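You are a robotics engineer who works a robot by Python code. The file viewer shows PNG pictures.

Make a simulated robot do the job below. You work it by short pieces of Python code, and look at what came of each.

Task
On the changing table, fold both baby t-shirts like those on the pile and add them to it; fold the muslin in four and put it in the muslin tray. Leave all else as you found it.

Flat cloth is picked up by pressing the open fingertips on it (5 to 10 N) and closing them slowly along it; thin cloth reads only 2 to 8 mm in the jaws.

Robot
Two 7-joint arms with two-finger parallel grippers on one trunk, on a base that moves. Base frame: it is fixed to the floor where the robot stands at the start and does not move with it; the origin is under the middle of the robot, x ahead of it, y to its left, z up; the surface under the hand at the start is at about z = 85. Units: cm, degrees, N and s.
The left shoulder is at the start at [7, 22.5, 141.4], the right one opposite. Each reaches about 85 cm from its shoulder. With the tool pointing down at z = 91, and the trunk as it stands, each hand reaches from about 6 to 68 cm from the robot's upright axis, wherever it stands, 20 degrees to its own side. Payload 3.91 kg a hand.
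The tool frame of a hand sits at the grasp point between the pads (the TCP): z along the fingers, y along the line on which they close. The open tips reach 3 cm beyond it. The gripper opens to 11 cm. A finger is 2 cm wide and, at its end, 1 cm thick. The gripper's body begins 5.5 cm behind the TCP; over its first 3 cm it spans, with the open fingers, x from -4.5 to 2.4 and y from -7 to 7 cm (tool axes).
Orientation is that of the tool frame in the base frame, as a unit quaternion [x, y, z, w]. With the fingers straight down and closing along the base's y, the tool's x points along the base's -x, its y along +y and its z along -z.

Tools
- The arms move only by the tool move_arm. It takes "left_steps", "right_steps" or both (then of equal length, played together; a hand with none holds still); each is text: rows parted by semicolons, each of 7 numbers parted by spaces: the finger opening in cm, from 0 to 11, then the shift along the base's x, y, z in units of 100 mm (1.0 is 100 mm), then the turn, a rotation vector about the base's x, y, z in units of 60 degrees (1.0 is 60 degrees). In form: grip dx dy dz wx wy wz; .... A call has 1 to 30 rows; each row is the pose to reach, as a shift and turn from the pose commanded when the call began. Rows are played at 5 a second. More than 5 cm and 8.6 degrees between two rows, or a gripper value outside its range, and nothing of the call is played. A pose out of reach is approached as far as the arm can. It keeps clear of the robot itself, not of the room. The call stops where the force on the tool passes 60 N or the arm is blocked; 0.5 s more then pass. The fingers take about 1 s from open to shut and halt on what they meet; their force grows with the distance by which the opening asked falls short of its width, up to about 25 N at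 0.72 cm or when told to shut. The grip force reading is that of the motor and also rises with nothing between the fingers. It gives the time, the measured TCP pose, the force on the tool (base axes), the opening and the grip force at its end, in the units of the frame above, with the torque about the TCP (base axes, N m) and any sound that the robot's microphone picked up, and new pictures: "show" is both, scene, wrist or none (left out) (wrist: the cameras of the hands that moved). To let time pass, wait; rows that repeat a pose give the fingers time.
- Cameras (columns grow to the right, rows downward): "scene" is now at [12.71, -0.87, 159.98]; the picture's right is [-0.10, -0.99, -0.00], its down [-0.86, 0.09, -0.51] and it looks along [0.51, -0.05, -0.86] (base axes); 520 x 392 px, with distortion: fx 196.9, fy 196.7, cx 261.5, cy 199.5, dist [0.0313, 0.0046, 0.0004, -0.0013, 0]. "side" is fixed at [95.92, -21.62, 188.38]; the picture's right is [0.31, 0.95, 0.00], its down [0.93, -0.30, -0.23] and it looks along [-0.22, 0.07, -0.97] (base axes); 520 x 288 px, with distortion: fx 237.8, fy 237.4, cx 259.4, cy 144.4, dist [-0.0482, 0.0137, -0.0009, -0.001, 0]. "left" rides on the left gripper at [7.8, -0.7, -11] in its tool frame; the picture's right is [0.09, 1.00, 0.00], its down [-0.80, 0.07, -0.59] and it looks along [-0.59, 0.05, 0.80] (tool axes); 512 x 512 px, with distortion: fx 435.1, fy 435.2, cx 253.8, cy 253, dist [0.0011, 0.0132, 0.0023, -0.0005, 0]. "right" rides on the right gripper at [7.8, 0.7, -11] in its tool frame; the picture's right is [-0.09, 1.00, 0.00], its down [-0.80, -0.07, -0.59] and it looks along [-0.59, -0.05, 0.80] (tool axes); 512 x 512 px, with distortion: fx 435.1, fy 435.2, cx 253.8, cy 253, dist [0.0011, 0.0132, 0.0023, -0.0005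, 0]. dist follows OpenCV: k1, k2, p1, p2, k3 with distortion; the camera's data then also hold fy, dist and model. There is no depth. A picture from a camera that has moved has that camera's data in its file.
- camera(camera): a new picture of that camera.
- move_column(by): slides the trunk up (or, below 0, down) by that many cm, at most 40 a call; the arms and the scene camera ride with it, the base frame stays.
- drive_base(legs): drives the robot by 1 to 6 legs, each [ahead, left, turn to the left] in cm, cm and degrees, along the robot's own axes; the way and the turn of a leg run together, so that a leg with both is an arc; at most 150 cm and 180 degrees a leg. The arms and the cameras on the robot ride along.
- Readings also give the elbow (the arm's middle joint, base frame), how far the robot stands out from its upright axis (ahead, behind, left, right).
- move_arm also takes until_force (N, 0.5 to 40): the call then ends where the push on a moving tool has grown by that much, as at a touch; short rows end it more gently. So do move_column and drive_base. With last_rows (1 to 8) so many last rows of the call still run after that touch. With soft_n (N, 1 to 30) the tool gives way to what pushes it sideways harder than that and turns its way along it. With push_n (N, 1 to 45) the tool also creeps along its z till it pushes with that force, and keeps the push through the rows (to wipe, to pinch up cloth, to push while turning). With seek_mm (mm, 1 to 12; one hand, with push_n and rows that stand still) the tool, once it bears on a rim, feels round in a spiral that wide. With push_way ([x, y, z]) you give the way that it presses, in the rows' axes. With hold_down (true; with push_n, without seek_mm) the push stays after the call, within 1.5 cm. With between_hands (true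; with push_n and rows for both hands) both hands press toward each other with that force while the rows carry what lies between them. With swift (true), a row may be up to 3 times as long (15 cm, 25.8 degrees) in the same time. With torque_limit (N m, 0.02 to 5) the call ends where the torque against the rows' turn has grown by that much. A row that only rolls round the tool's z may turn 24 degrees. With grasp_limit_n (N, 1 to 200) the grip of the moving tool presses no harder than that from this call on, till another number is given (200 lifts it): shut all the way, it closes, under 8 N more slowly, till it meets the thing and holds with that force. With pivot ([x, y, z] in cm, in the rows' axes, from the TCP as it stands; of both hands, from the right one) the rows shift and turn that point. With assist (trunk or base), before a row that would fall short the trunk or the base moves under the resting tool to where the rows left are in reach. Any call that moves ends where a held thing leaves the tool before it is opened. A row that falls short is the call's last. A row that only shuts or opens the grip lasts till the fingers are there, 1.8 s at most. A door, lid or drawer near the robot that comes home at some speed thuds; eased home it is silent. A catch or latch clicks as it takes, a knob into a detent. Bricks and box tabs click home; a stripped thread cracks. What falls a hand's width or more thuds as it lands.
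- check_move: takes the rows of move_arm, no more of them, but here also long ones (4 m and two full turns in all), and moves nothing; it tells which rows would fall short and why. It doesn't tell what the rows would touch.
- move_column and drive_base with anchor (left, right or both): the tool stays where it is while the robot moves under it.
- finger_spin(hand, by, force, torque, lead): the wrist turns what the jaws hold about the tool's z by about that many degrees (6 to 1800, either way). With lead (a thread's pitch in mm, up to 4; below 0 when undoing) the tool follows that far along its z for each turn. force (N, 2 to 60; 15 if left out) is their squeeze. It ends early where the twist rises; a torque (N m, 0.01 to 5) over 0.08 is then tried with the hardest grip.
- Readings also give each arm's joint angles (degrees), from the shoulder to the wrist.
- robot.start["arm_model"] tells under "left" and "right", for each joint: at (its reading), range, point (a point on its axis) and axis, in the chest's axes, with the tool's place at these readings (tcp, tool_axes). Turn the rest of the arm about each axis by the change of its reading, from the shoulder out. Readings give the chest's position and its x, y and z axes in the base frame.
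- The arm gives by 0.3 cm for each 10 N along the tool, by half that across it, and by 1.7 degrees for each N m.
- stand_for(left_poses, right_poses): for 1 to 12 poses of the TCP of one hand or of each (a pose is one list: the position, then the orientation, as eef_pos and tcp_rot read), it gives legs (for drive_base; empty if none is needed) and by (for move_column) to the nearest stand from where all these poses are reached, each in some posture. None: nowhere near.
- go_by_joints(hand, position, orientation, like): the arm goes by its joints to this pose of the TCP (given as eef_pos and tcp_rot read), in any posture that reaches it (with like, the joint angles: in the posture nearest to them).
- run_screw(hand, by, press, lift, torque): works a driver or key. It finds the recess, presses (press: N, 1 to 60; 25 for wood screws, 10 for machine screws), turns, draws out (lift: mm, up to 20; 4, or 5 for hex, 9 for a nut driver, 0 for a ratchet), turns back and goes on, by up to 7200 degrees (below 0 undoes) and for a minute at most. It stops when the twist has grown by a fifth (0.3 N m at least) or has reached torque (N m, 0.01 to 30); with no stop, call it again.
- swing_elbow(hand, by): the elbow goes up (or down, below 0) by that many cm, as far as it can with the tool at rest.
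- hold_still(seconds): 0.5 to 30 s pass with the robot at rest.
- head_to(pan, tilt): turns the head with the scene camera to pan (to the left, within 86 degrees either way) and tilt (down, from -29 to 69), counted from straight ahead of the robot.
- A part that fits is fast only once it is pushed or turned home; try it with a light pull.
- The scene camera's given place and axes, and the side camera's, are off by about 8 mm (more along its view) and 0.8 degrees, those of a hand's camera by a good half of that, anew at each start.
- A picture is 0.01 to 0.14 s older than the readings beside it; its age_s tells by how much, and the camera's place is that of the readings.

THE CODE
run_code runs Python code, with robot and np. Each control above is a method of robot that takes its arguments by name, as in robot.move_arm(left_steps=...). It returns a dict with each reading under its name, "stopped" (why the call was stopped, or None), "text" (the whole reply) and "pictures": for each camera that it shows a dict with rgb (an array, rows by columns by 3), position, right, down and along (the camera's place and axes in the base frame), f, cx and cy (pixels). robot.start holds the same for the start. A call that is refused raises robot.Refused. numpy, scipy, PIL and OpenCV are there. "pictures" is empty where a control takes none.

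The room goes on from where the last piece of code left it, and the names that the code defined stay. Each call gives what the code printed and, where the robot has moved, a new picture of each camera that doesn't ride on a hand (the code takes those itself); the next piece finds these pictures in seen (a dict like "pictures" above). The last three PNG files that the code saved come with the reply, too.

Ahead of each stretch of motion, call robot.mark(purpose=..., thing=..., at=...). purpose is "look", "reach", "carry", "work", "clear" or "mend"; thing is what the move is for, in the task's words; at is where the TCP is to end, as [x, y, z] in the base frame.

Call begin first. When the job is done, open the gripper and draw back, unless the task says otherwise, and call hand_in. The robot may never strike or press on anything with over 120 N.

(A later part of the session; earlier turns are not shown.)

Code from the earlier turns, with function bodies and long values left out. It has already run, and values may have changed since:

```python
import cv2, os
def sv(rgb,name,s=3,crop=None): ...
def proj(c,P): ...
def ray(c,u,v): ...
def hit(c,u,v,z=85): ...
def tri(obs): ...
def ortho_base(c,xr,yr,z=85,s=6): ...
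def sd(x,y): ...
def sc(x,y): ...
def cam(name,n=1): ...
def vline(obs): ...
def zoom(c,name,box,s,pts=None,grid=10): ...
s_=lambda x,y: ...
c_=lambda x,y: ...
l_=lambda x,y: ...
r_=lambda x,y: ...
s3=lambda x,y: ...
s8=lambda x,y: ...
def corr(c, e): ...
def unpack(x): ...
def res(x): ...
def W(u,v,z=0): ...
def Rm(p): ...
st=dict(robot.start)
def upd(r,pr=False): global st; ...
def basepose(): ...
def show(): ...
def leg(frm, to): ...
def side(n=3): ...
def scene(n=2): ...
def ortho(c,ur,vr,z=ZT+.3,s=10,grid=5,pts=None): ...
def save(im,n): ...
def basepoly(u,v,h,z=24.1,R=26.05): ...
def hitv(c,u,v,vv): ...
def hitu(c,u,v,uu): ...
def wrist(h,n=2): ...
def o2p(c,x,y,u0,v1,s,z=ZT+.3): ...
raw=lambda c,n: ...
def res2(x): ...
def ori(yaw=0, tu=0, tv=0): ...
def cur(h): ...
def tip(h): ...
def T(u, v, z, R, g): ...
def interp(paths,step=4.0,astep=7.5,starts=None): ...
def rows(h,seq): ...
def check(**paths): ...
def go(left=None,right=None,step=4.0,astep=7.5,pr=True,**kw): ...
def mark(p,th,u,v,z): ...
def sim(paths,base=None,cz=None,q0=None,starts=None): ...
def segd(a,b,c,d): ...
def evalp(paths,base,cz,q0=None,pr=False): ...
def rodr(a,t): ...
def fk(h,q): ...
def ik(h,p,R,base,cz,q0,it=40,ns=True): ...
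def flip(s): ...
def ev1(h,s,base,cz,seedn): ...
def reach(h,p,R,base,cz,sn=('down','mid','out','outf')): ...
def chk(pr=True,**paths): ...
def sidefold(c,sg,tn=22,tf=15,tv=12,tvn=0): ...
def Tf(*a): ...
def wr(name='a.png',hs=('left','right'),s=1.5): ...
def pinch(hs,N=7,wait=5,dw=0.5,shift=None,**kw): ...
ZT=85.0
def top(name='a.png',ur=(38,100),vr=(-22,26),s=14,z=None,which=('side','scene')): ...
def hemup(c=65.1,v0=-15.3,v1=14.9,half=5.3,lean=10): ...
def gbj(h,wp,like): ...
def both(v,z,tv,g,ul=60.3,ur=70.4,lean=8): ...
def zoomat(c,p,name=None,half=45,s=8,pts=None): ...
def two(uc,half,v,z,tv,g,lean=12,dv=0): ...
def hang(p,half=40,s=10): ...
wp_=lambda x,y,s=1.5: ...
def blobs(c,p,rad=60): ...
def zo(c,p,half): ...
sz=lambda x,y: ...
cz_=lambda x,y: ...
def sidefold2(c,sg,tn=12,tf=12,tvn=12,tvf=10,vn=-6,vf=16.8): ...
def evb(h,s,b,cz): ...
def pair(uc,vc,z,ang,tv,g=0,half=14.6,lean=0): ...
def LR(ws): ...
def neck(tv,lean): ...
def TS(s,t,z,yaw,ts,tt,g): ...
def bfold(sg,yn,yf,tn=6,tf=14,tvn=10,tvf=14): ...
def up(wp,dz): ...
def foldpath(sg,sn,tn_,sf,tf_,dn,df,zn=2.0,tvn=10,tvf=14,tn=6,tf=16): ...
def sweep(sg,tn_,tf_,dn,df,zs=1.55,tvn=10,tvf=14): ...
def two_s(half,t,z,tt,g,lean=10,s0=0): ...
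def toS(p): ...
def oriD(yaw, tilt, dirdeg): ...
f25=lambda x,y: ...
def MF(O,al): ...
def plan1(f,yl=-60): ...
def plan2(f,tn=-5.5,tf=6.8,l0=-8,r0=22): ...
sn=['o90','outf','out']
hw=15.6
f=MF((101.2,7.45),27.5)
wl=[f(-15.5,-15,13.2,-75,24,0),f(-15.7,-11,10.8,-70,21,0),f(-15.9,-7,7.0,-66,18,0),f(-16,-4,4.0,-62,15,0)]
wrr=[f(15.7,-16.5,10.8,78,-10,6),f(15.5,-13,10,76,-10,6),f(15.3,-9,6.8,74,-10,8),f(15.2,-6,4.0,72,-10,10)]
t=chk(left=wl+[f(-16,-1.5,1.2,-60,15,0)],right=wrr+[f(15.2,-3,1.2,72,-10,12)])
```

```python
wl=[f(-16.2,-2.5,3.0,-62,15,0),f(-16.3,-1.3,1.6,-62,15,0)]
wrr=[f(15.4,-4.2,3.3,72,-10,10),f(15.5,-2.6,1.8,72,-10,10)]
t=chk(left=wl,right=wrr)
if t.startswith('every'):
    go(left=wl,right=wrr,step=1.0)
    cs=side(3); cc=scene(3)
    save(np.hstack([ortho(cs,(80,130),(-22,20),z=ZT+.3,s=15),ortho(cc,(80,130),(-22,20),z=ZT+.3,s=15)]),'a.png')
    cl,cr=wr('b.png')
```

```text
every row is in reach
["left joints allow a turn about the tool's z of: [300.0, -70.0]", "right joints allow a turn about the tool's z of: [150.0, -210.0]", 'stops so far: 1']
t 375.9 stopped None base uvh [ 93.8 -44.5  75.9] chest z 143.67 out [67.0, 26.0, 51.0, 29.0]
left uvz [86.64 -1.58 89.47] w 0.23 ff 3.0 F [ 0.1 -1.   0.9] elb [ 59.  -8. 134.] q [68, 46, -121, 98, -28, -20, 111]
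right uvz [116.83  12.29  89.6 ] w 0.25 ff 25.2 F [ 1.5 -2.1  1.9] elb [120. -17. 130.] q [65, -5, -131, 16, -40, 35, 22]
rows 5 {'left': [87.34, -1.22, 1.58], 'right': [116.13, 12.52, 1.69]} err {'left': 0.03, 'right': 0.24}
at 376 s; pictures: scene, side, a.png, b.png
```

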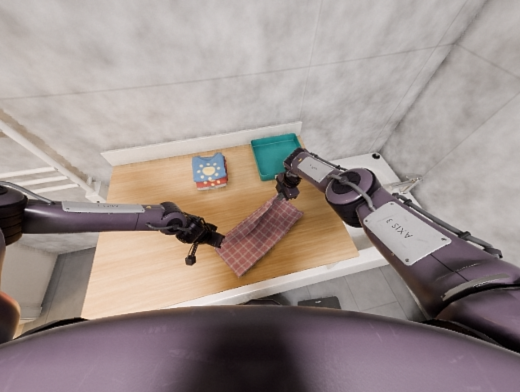

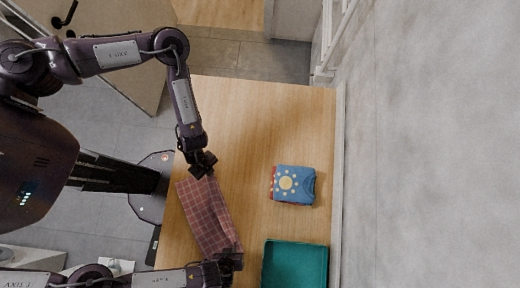

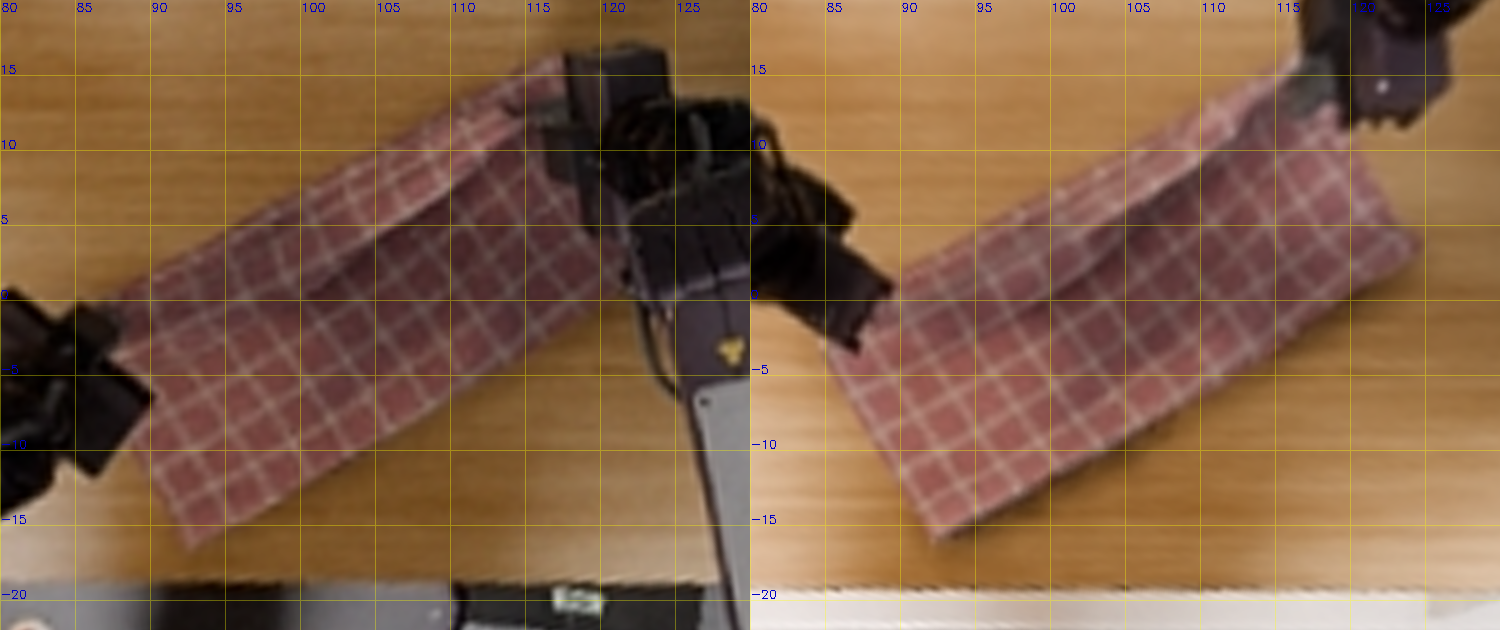

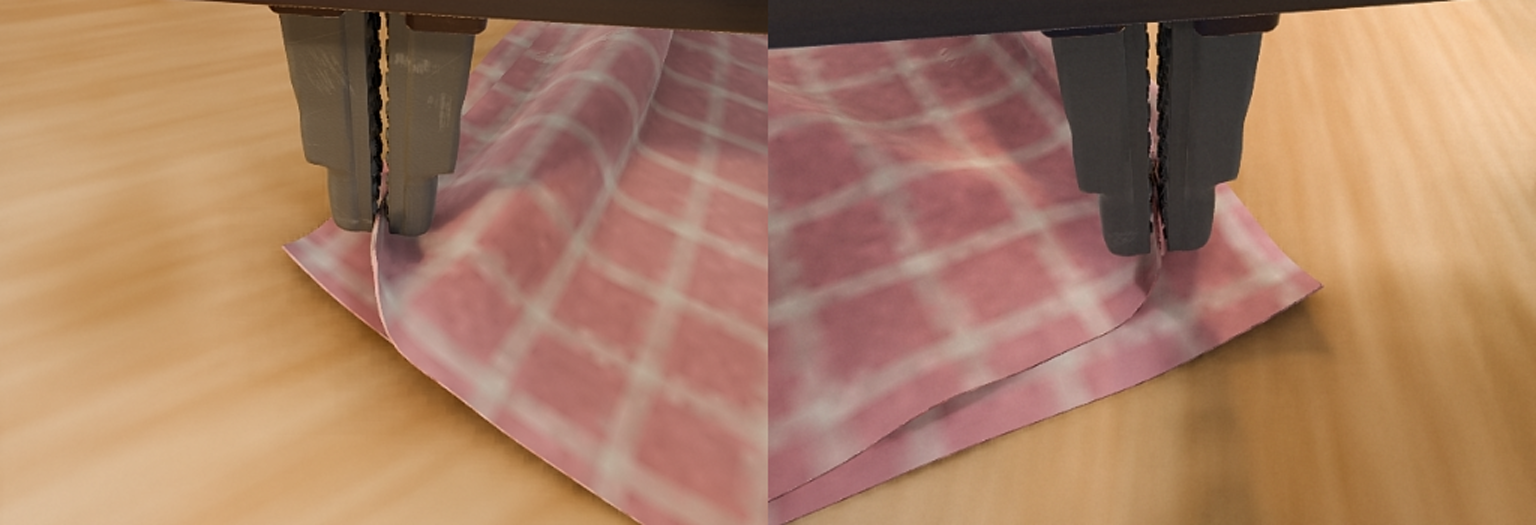

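```python
mark('mend','muslin corner',114,16,1.5)
upd(robot.move_column(by=-10,anchor='both'),1)
wrr=[f(15.2,-0.5,2.2,75,-10,10),f(15.0,1.5,1.4,78,-10,8),f(15.0,1.5,1.4,78,-10,8,4),f(15.0,1.5,1.4,78,-10,8,4),f(15.0,1.5,1.4,78,-10,8,4),f(16,2.5,6,70,-10,8,4.6)]
t=chk(right=wrr)
if t.startswith('every') and not st['stopped']:
    go(right=wrr,step=1.5)
    cs=side(3); cc=scene(3); cr=wrist('right',2)
    save(np.hstack([ortho(cs,(80,130),(-22,24),z=ZT+.3,s=15),ortho(cc,(80,130),(-22,24),z=ZT+.3,s=15)]),'a.png')
    save(cv2.resize(cr['rgb'][:400][::-1,::-1],None,fx=2.2,fy=2.2,interpolation=cv2.INTER_CUBIC),'b.png')
```

```text
t 378.3 stopped None base uvh [ 93.8 -44.5  75.9] chest z 133.77 out [66.0, 26.0, 54.0, 35.0]
left uvz [86.63 -1.52 89.55] w 0.23 ff 2.5 F [ 1.8 -2.1 -0.3] elb [ 56.  -9. 130.] q [80, 54, -118, 113, -42, -19, 119]
right uvz [116.85  12.05  89.77] w 0.25 ff 25.4 F [ 1.8 -1.   1.9] elb [129. -16. 128.] q [81, 12, -116, 51, -51, 20, 23]
every row is in reach
["right joints allow a turn about the tool's z of: [150.0, -220.0]", 'stops so far: 1']
t 381.6 stopped None base uvh [ 93.8 -44.5  75.9] chest z 133.77 out [71.0, 26.0, 54.0, 28.0]
left uvz [86.61 -1.53 89.48] w 0.23 ff 2.7 F [ 1.3 -1.3  1.3] elb [ 56.  -9. 130.] q [80, 54, -118, 113, -42, -19, 119]
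right uvz [114.84  17.16  93.79] w 4.55 ff 0.1 F [ 2.  -0.6  0.1] elb [119. -14. 128.] q [81, -8, -128, 20, -56, 41, 21]
rows 11 {'right': [114.2, 17.28, 5.86]} err {'right': 0.27}
at 382 s; pictures: scene, side, a.png, b.png
```

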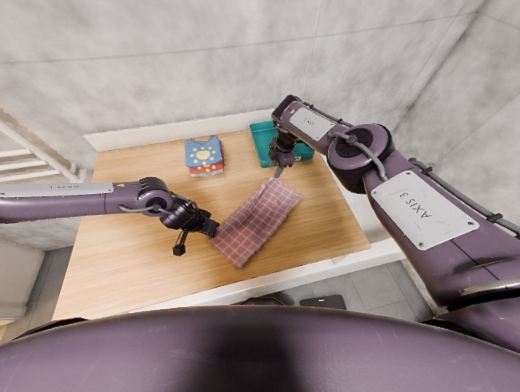

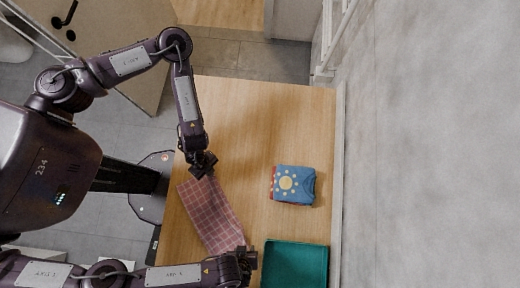

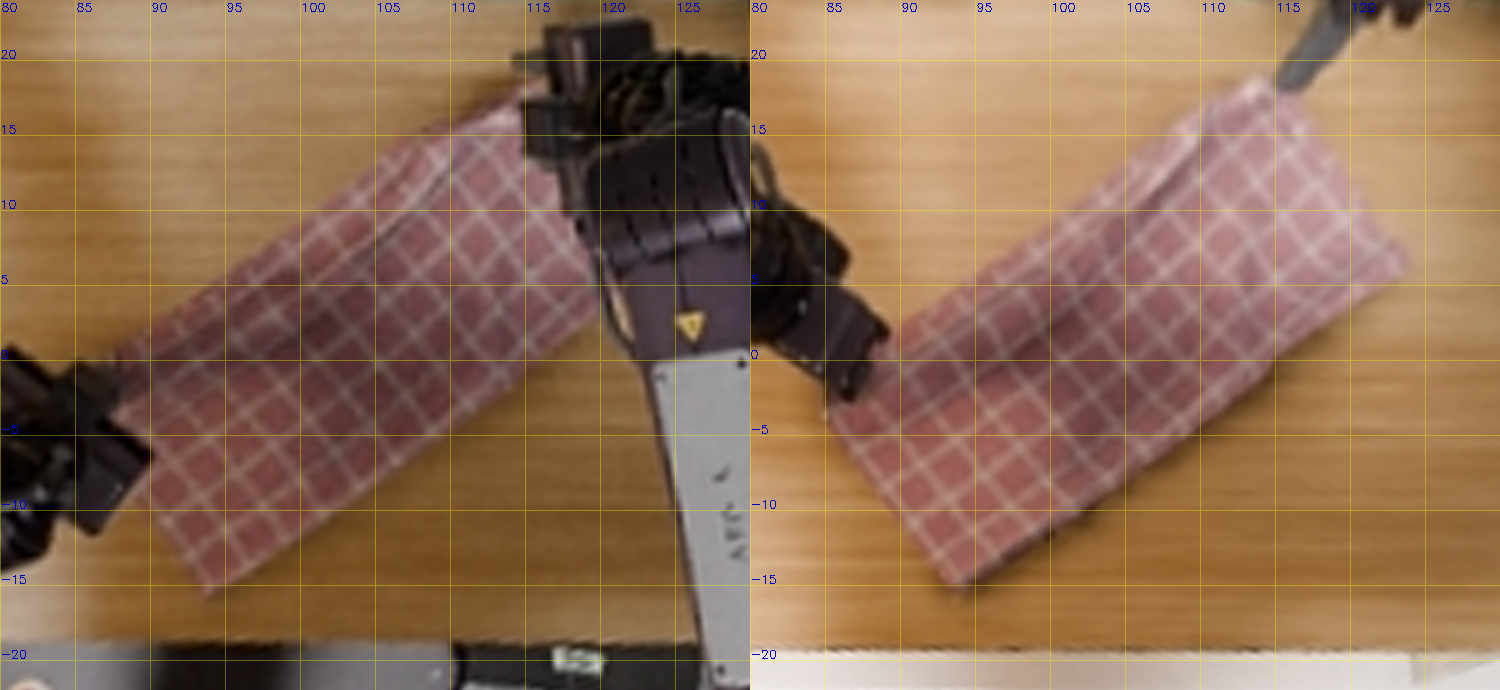

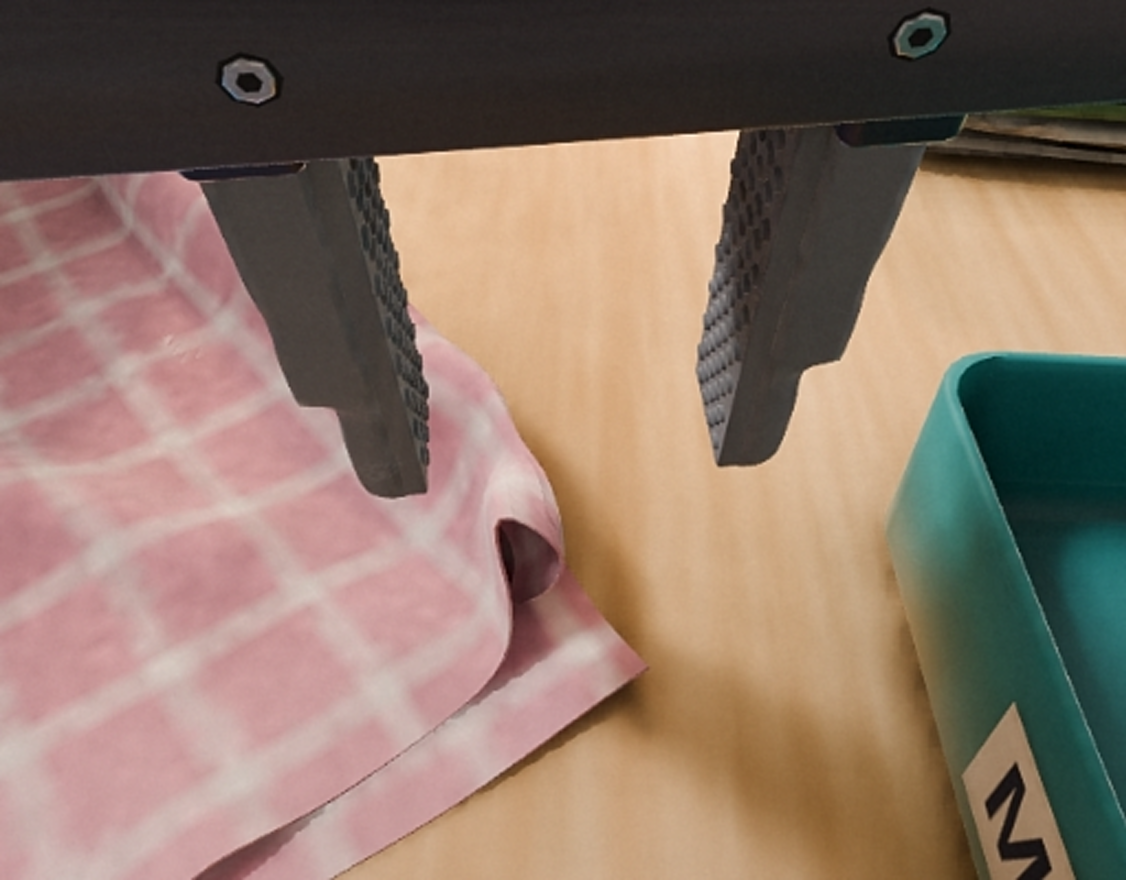

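```python
f22=lambda x,y:(511-x/2.2,399-y/2.2)
for nm,px,zs in (('top',(505,520),(1.5,2.2)),('farwall',(558,560),(1,1.5)),('nearfoot',(505,655),(.5,1)),('C',(648,668),(.3,.7)),('under',(520,603),(.4,)),('bulge',(490,375),(.5,2))):
    print(nm,[(Rm(hit(cr,*f22(*px),ZT+z))-[0,0,ZT]).round(1).tolist() for z in zs])
cc=scene(6); cl=wrist('left',2)
save(np.hstack([ortho(cr,(104,126),(4,26),z=ZT+.8,s=32,grid=2),ortho(cc,(104,126),(4,26),z=ZT+.8,s=32,grid=2)]),'a.png')
save(cv2.resize(cl['rgb'][:400][::-1,::-1],None,fx=2,fy=2,interpolation=cv2.INTER_CUBIC),'b.png')
for nm,px in (('D',None),): pass
```

```text
top [[112.8, 16.1, 1.5], [113.3, 16.1, 2.2]]
farwall [[113.4, 17.2, 1.0], [113.7, 17.2, 1.5]]
nearfoot [[115.3, 16.3, 0.5], [115.6, 16.3, 1.0]]
C [[115.3, 19.1, 0.3], [115.5, 19.1, 0.7]]
under [[114.1, 16.5, 0.4]]
bulge [[107.5, 15.3, 0.5], [109.1, 15.5, 2.0]]
at 382 s; pictures: a.png, b.png
```

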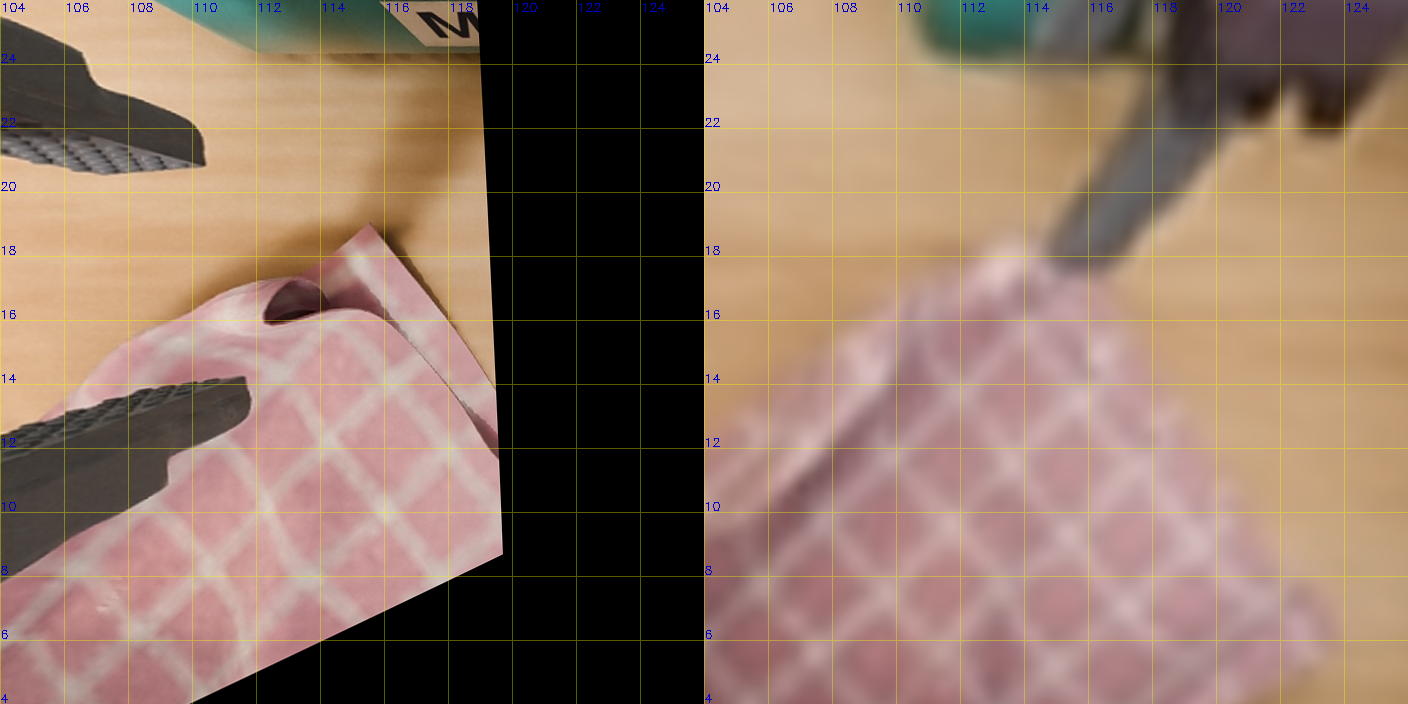

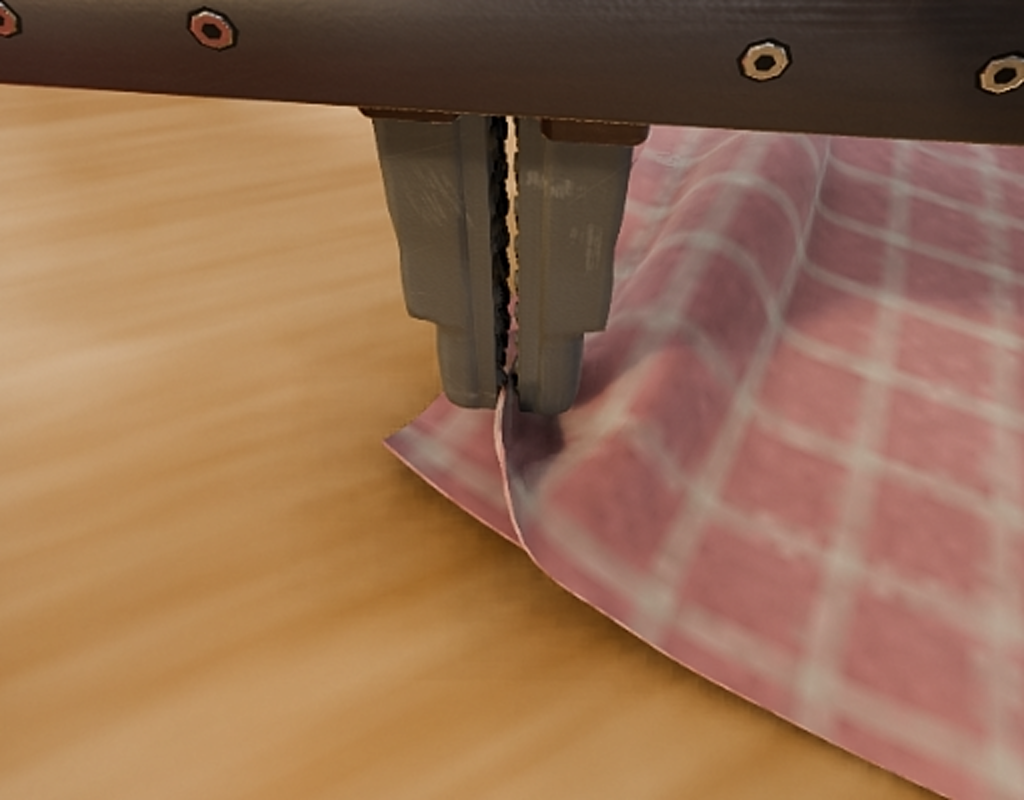

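```python
f=MF((100.2,8.85),34)
yr=72
pre=[f(14.3,-0.3,3,yr,-10,7,3.6),f(14.0,-0.55,0.85,yr,-10,6,3.6)]
cl_=[f(14.0,-0.55,0.85,yr,-10,6,g) for g in (3.1,2.6,2.1,1.6,1.1,0.6,0,0,0,0,0)]
wl=[f(-16.2,-2,3.5,-68,15,0),f(-16,-5.5,7,-70,18,0),f(-15.6,-12,12.8,-76,23,0),f(-15,-18.5,14,-82,27,-2),f(-14,-21.5,12.8,-85,29,-4),f(-13,-22.5,12,-85,30,-4)]
wrr=[f(14.1,-1.5,3,yr,-10,6),f(14.3,-5,6.5,yr,-10,6),f(14.6,-12,12,yr,-10,6),f(15,-19.5,12,75,-10,3),f(15.4,-25.5,6.5,78,-10,-5),f(15.5,-28.3,1.8,80,-10,-10)]
sim({'right':pre+wrr}); sim({'left':wl})
t=chk(right=pre)
if t.startswith('every'):
    mark('mend','muslin corner',112.2,16.2,0.85)
    go(right=pre,step=1.5)
    c1=wrist('right',1)
    save(cv2.resize(c1['rgb'][:400][::-1,::-1],None,fx=2.2,fy=2.2,interpolation=cv2.INTER_CUBIC),'b.png')
```

```text
r [113.  17.  91.] err 0.2 [  77  -12 -145   16  -42   52   28] elb [117. -14. 126.] wr [117.  16. 110.]
r [113.  16.  89.] err 0.7 [  73  -14 -145   12  -43   51   27] elb [116. -15. 124.] wr [117.  16. 108.]
r [113.  16.  91.] err 0.0 [  79  -10 -142   21  -46   49   25] elb [118. -14. 127.] wr [117.  16. 110.]
r [115.  13.  94.] err 0.0 [  86    5 -120   43  -59   29   16] elb [125. -14. 131.] wr [119.  13. 113.]
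r [120.   7. 100.] err 0.0 [  97   23 -120   73  -59   24   23] elb [134. -18. 136.] wr [123.   7. 119.]
r [124.   1. 100.] err 0.0 [ 101   34 -123   85  -60   21   19] elb [138. -22. 138.] wr [127.   2. 119.]
r [128.  -3.  94.] err 0.0 [  95   35 -125   83  -63   18   12] elb [139. -22. 135.] wr [129.   0. 113.]
r [129.  -5.  90.] err 0.0 [  88   32 -126   77  -64   16    7] elb [138. -21. 132.] wr [130.  -1. 108.]
l [87. -2. 91.] err 0.0 [  82   54 -117  117  -46  -23  124] elb [ 56.  -8. 130.] wr [ 83.  -5. 110.]
l [89. -5. 95.] err 0.0 [  83   55 -114  125  -49  -27  128] elb [ 55.  -8. 131.] wr [ 84.  -8. 113.]
l [ 93. -10. 101.] err 0.0 [  81   51 -104  138  -60  -34  139] elb [ 57.  -7. 130.] wr [ 87. -15. 118.]
l [ 97. -16. 102.] err 0.0 [  83   39 -107  142  -61  -41  148] elb [ 63.  -4. 130.] wr [ 89. -20. 119.]
l [ 99. -17. 100.] err 0.0 [  76   35 -106  139  -59  -47  143] elb [ 65.  -4. 127.] wr [ 91. -22. 117.]
l [101. -18. 100.] err 0.0 [  72   33 -104  137  -58  -50  140] elb [ 65.  -5. 125.] wr [ 92. -22. 116.]
right hand would fall short: row 2 (row 2: joint 3 at its end (1 is at the shoulder); short by 0.9 cm and 1.0 degrees; another posture of the arm reaches the last pose; with assist the robot looks for a place from which the rows are in reach)
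at 382 s; pictures: scene, side
```

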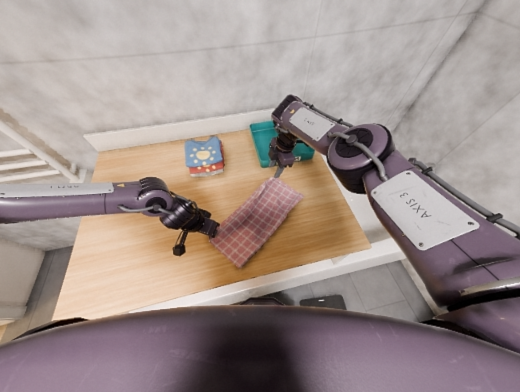

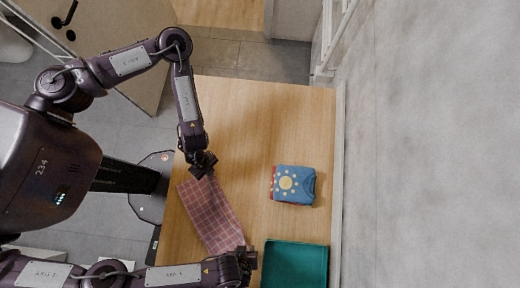

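```python
for ts_,tt_ in ((-6,12),(-3,14),(0,16)):
    pre=[f(14.3,-0.3,3,yr,ts_,tt_,3.4),f(14.0,-0.55,0.95,yr,ts_,tt_,3.4)]
    t=chk(right=pre+[f(14.0,-0.55,0.3,yr,ts_,tt_,3.4)])
    if t.startswith('every'): break
print(ts_,tt_)
if t.startswith('every'):
    mark('mend','muslin corner',112.2,16.2,0.9)
    go(right=pre,step=1.5)
    c1=wrist('right',1)
    save(cv2.resize(c1['rgb'][:400][::-1,::-1],None,fx=2.2,fy=2.2,interpolation=cv2.INTER_CUBIC),'b.png')
```

```text
every row is in reach
-6 12
["right joints allow a turn about the tool's z of: [200.0, -210.0]", 'stops so far: 1']
t 383.7 stopped None base uvh [ 93.8 -44.5  75.9] chest z 133.77 out [69.0, 26.0, 54.0, 29.0]
left uvz [86.62 -1.54 89.48] w 0.23 ff 2.8 F [ 0.1 -0.5  0.3] elb [ 56.  -9. 130.] q [80, 54, -118, 113, -42, -19, 119]
right uvz [112.66  15.59  88.94] w 3.36 ff 0.2 F [ 0.6 -0.1  2.7] elb [123. -15. 126.] q [78, 0, -118, 34, -51, 22, 15]
rows 5 {'right': [112.05, 15.93, 1.02]} err {'right': 0.31}
at 384 s; pictures: scene, side, b.png
```

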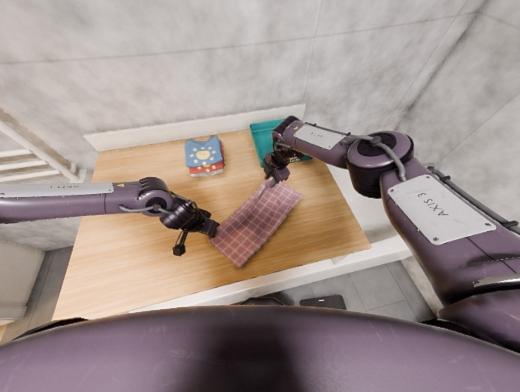

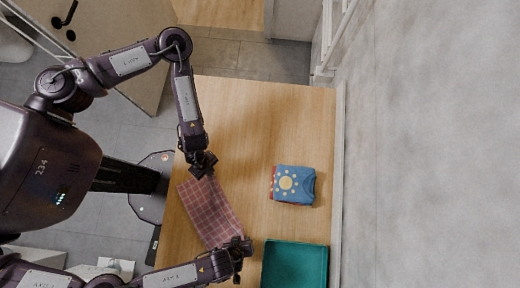

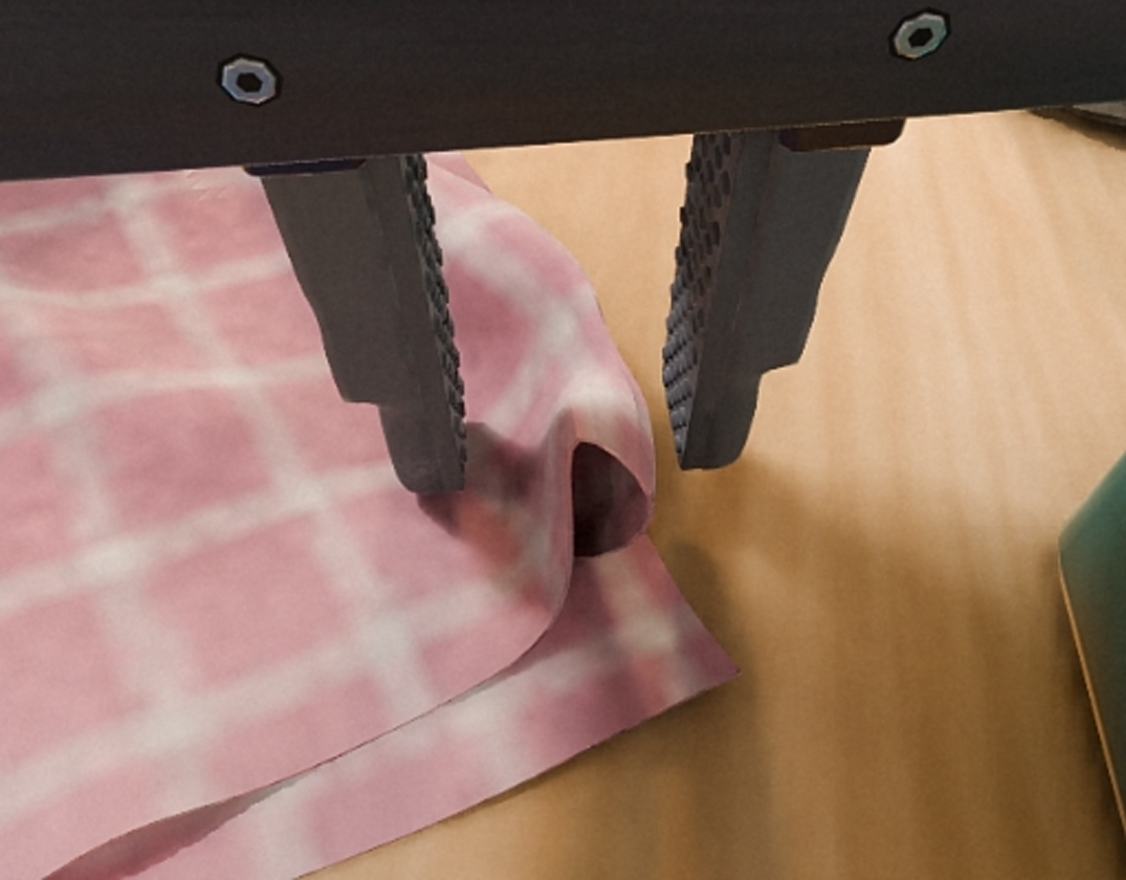

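```python
cl_=[f(14.1,-0.55+0.3*(i+1)/7,0.95-0.35*min(1,(i+1)/4),yr,ts_,tt_,g) for i,g in enumerate((2.9,2.4,1.9,1.4,0.95,0.5,0))]
cl_+=[cl_[-1]]*4
go(right=cl_)
wl1=[f(-16.2,-2,3.5,-68,15,0),f(-16,-5.5,7,-70,18,0)]
wr1=[f(14.1,-1.3,3,yr,-7,10),f(14.3,-5,6.5,yr,-9,8)]
t=chk(left=wl1,right=wr1)
if t.startswith('every') and st['right_gripper_width' if 'right_gripper_width' in st else [k for k in st if k.startswith('right') and ('open' in k or 'width' in k)][0]]>0.1:
    go(left=wl1,right=wr1,step=1.5)
cl,cr=wr('b.png')
```

```text
["right joints allow a turn about the tool's z of: [170.0, -210.0]", 'stops so far: 1']
t 387.7 stopped None base uvh [ 93.8 -44.5  75.9] chest z 133.77 out [69.0, 26.0, 54.0, 28.0]
left uvz [86.6  -1.53 89.48] w 0.23 ff 2.7 F [-0.5 -0.2  1.1] elb [ 56.  -9. 130.] q [80, 54, -118, 113, -42, -19, 119]
right uvz [112.65  16.27  88.46] w 0.23 ff 25.0 F [ 0.6 -2.   2.8] elb [120. -14. 126.] q [76, -5, -121, 26, -51, 26, 14]
rows 11 {'right': [112.05, 16.61, 0.54]} err {'right': 0.1}
every row is in reach
["left joints allow a turn about the tool's z of: [310.0, -40.0]", "right joints allow a turn about the tool's z of: [180.0, -210.0]", 'stops so far: 1']
t 389.9 stopped None base uvh [ 93.8 -44.5  75.9] chest z 133.77 out [67.0, 26.0, 53.0, 34.0]
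left uvz [89.32 -5.28 94.88] w 0.23 ff 3.3 F [ 2.   0.4 -0.3] elb [ 56.  -9. 131.] q [83, 55, -114, 126, -49, -28, 128]
right uvz [115.5   12.44  94.52] w 0.23 ff 25.0 F [ 1.  -1.5  2.2] elb [128. -15. 131.] q [85, 10, -113, 50, -61, 21, 16]
rows 6 {'left': [90.08, -4.76, 7.02], 'right': [114.88, 12.52, 6.59]} err {'left': 0.14, 'right': 0.2}
at 390 s; pictures: scene, side, b.png
```

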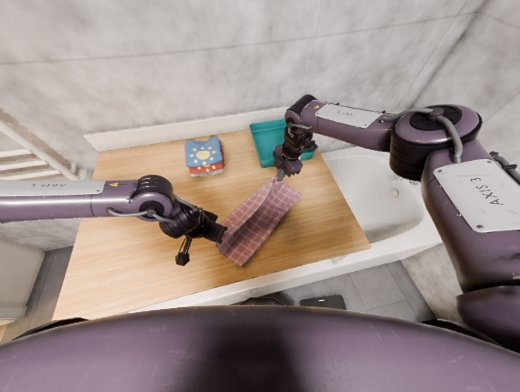

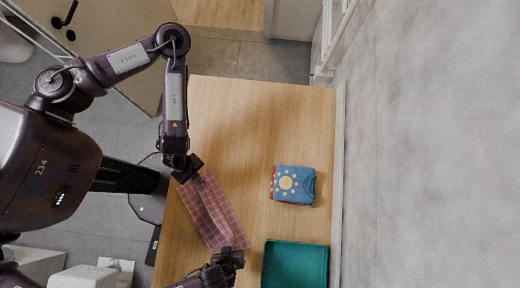

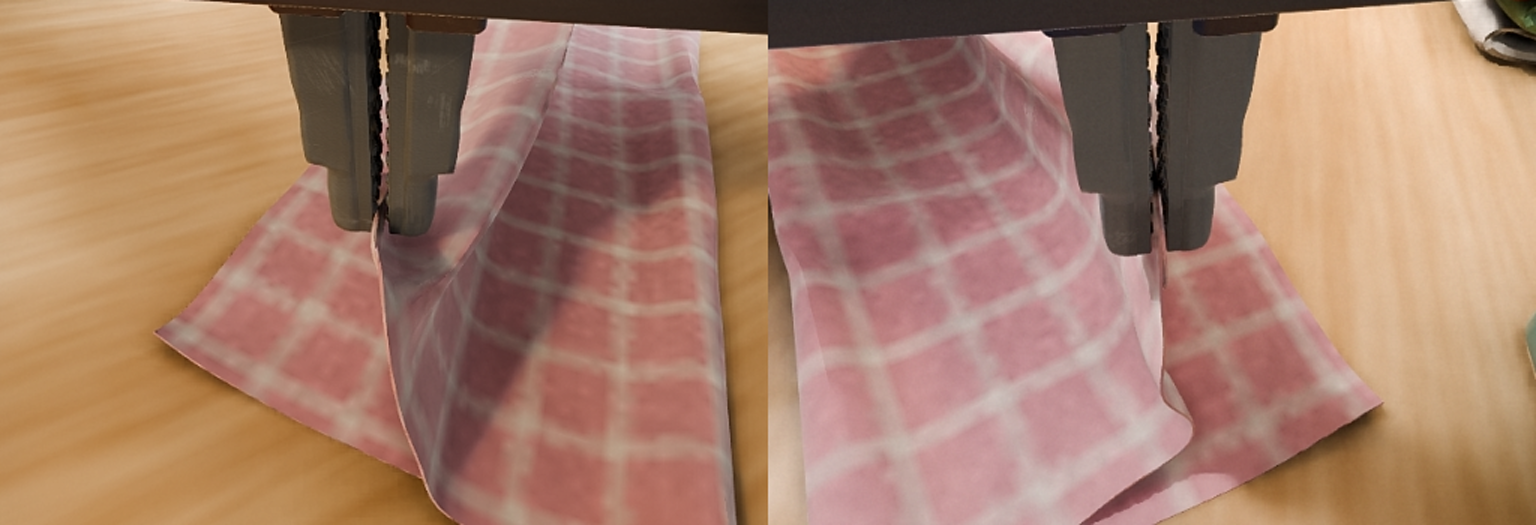

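```python
wl=[f(-15.6,-11.5,12.5,-76,24,-2),f(-15,-18,13.5,-82,28,-5),f(-14,-21,12.3,-85,30,-6),f(-13,-22.3,11.5,-85,30,-6)]
wrr=[f(14.6,-12,12,yr,-10,6),f(15,-19.5,12,75,-10,3),f(15.4,-25.5,6.8,78,-10,-5),f(15.5,-28.3,1.8,80,-10,-12)]
print([round(float(np.linalg.norm((a[0]+a[1].apply([0,0,3]))-(b[0]+b[1].apply([0,0,3])))),1) for a,b in zip(wl,wrr)])
t=chk(left=wl,right=wrr)
if t.startswith('every'):
    mark('mend','muslin corner',129,-6,1.8)
    go(left=wl,right=wrr,step=2.2)
    cs=side(3); cc=scene(3)
    save(np.hstack([ortho(cs,(80,140),(-24,24),z=ZT+.3,s=12),ortho(cc,(80,140),(-24,24),z=ZT+.3,s=12)]),'a.png')
    cl,cr=wr('b.png')
```

```text
[30.2, 30.1, 30.2, 30.7]
every row is in reach
["left joints allow a turn about the tool's z of: [340.0, -50.0]", "right joints allow a turn about the tool's z of: [170.0, -190.0]", 'stops so far: 1']
t 394.1 stopped None base uvh [ 93.8 -44.5  75.9] chest z 133.65 out [58.0, 26.0, 45.0, 45.0]
left uvz [100.45 -17.43  99.06] w 0.23 ff 2.8 F [ 2.5  0.  -0.8] elb [ 65.  -4. 128.] q [79, 35, -113, 138, -46, -47, 136]
right uvz [129.01  -5.02  89.68] w 0.23 ff 24.5 F [ 1.9 -2.   1.3] elb [138. -22. 130.] q [85, 33, -119, 75, -71, 13, 5]
rows 15 {'left': [101.86, -16.84, 11.48], 'right': [128.92, -5.82, 1.79]} err {'left': 0.08, 'right': 0.13}
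at 394 s; pictures: scene, side, a.png, b.png
```

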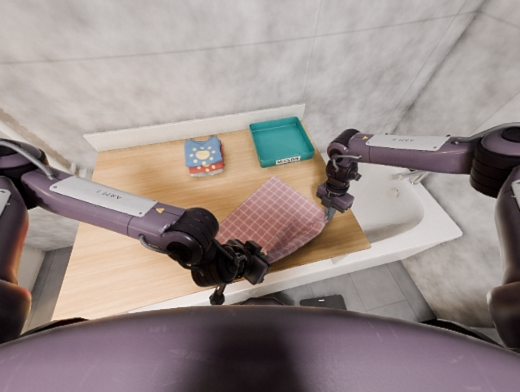

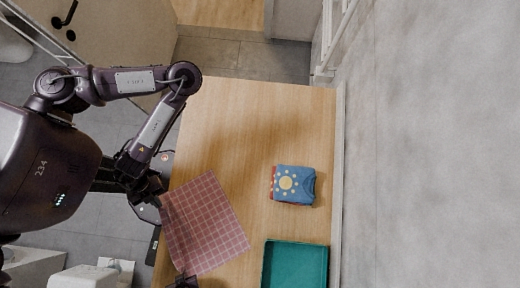

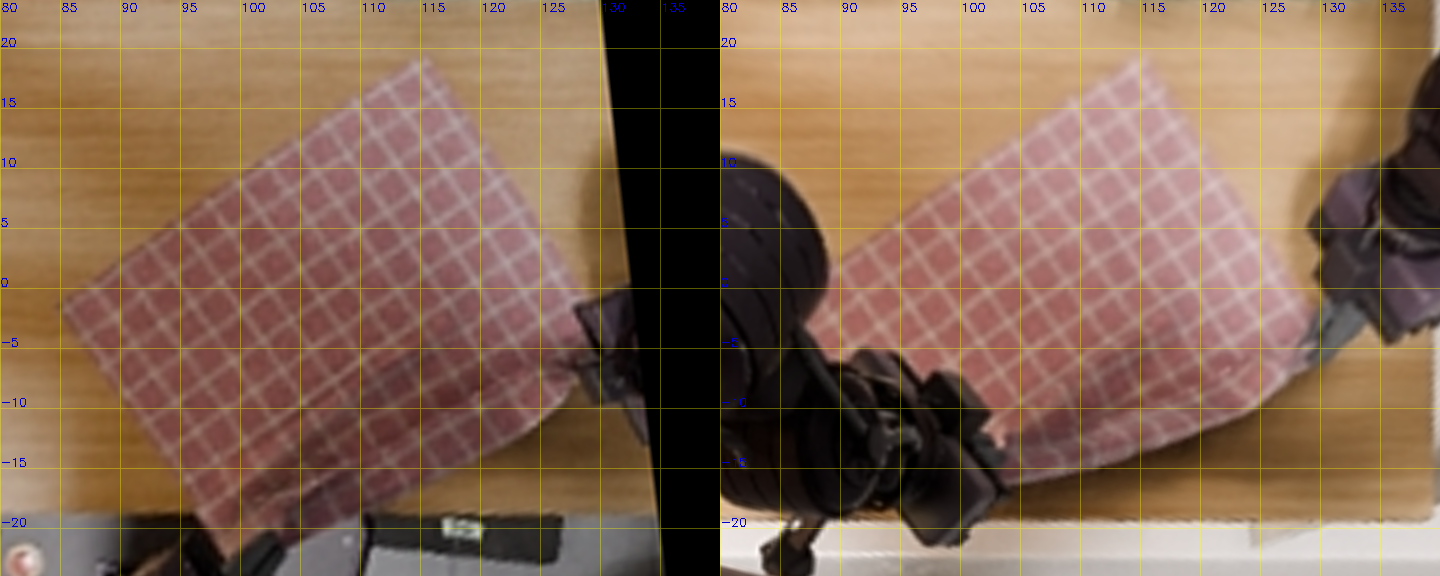

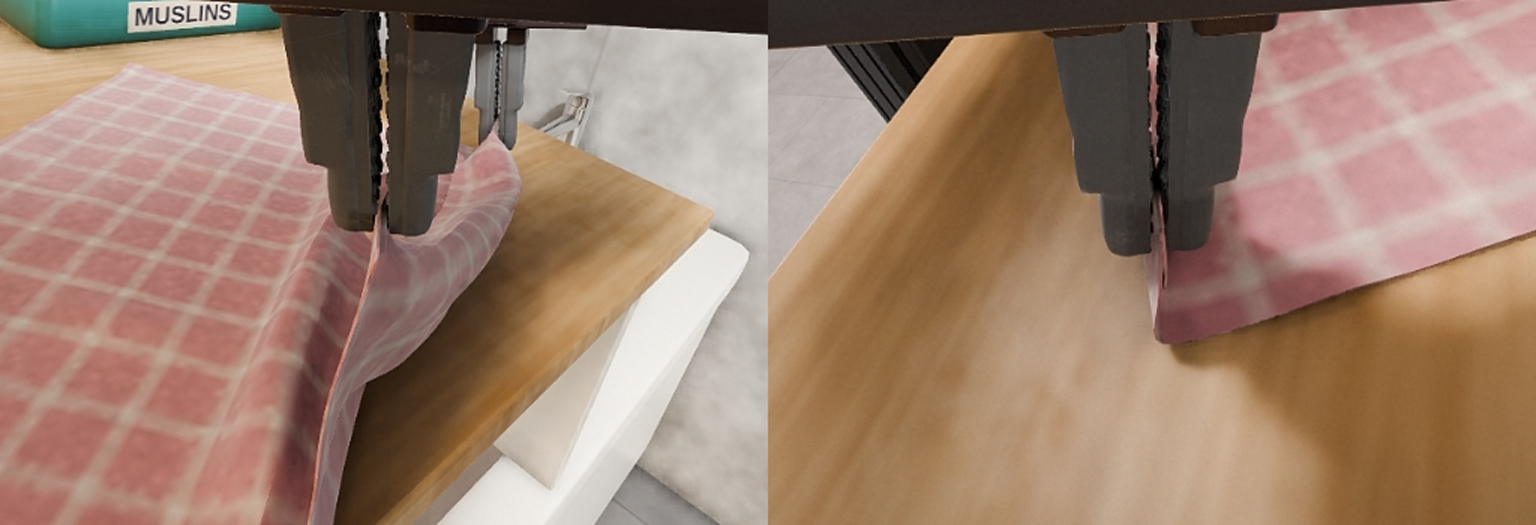

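```python
wl=[f(-12.5,-22.7,11,-85,30,-6)]+[f(-12,-23,10.5,-85,30,-6)]*6
wrr=[f(15.7,-29.6,1.4,80,-10,-12),f(15.8,-30.6,1.0,80,-10,-12),f(15.8,-31.3,1.1,80,-10,-10,1.6),f(15.8,-32,1.2,80,-10,-8,3.2),f(15.8,-32.5,1.2,80,-10,-6,4.2),f(15.8,-32.5,1.2,80,-10,-6,4.2),f(16.8,-33,5.5,85,-10,-4,4.6)]
t=chk(left=wl,right=wrr)
if t.startswith('every'):
    go(left=wl,right=wrr,step=1.5)
    cl,cr=wr('b.png')
    cc=scene(3); save(np.hstack([ortho(cr,(118,140),(-20,2),z=ZT+.5,s=30,grid=2),ortho(cc,(118,140),(-20,2),z=ZT+.5,s=30,grid=2)]),'a.png')
```

```text
every row is in reach
["left joints allow a turn about the tool's z of: [340.0, -140.0]", "right joints allow a turn about the tool's z of: [180.0, -180.0]", 'stops so far: 1']
t 396.7 stopped None base uvh [ 93.8 -44.5  75.9] chest z 133.7 out [54.0, 26.0, 44.0, 52.0]
left uvz [101.76 -17.57  98.04] w 0.23 ff 2.7 F [ 1.  -2.9 -0.2] elb [ 66.  -4. 127.] q [78, 32, -113, 135, -44, -48, 134]
right uvz [132.94  -8.67  93.42] w 4.62 ff 0.0 F [ 0.7 -0.5  0.6] elb [144. -29. 133.] q [92, 51, -120, 92, -67, 10, -3]
rows 9 {'left': [103.18, -16.97, 10.47], 'right': [132.62, -9.14, 5.47]} err {'left': 0.09, 'right': 0.05}
at 397 s; pictures: scene, side, b.png, a.png
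```

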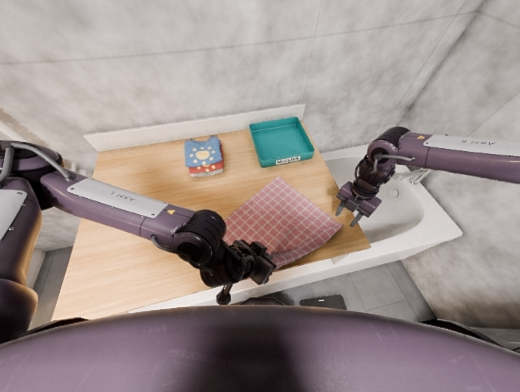

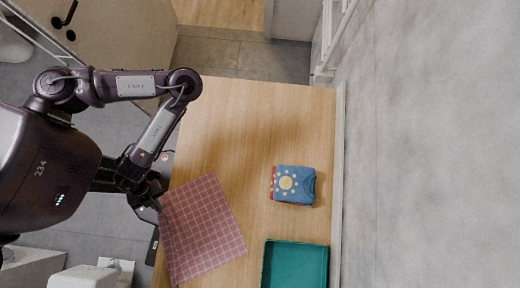

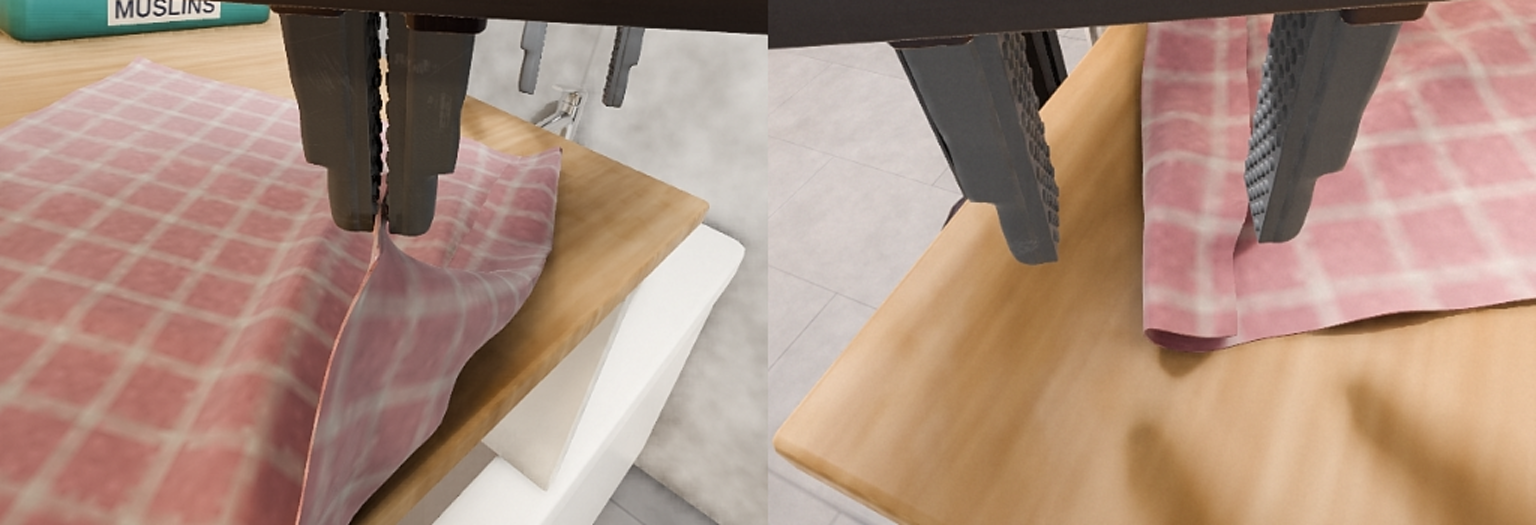

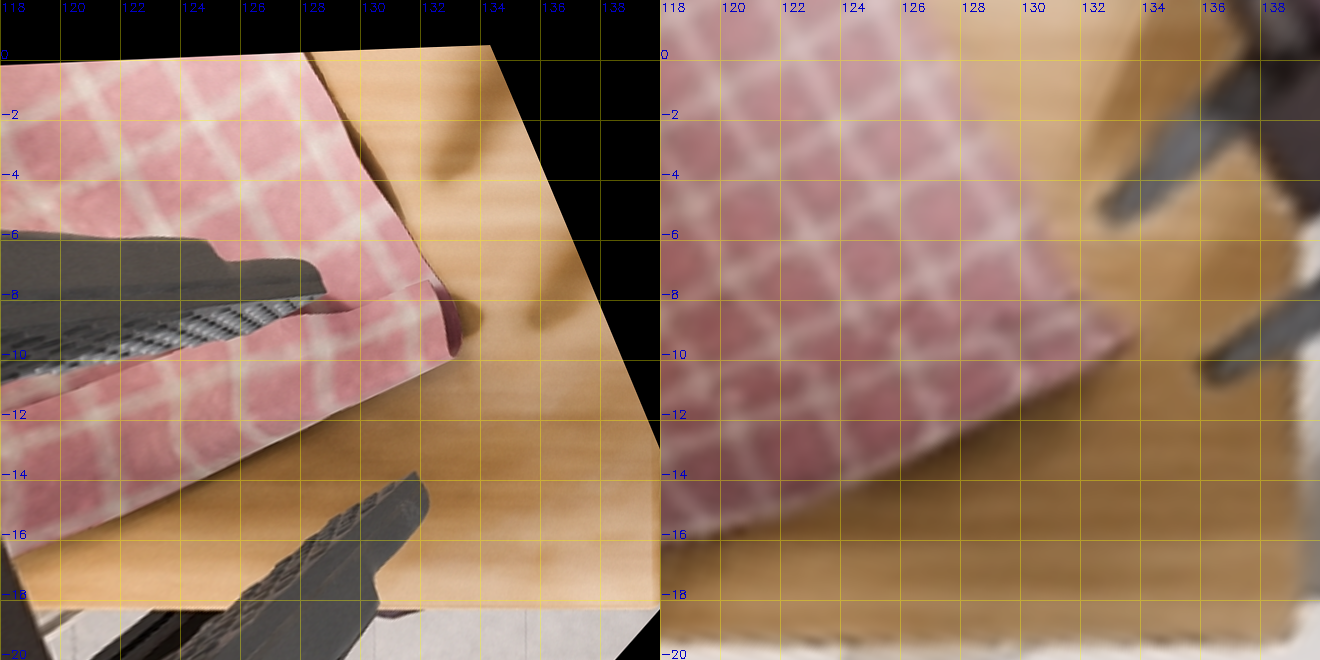

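```python
fb=MF((132.3,-7.3),23)
ws=[fb(-2.1,-0.9,2.2,90,-3,-8,4.6),fb(-2.1,-0.9,0.74,90,-3,-8,4.6),fb(-2.1,-4.4,0.74,90,-3,-8,4.6)]
t=chk(right=ws)
if t.startswith('every'):
    mark('mend','muslin corner',131.5,-11,0.7)
    go(right=ws,step=[2,0.8,0.7])
    cl,cr=wr('b.png')
```

```text
every row is in reach
["right joints allow a turn about the tool's z of: [170.0, -190.0]", 'stops so far: 1']
t 398.8 stopped None base uvh [ 93.8 -44.5  75.9] chest z 133.7 out [51.0, 26.0, 44.0, 52.0]
left uvz [101.76 -17.6   98.05] w 0.23 ff 2.8 F [ 0.9 -2.3  1.9] elb [ 66.  -4. 127.] q [78, 32, -113, 135, -44, -48, 134]
right uvz [132.   -11.75  88.71] w 4.62 ff 0.1 F [0.7 0.1 2.5] elb [144. -29. 131.] q [86, 50, -121, 96, -64, -2, 8]
rows 9 {'right': [132.03, -12.19, 0.74]} err {'right': 0.07}
at 399 s; pictures: scene, side, b.png
```

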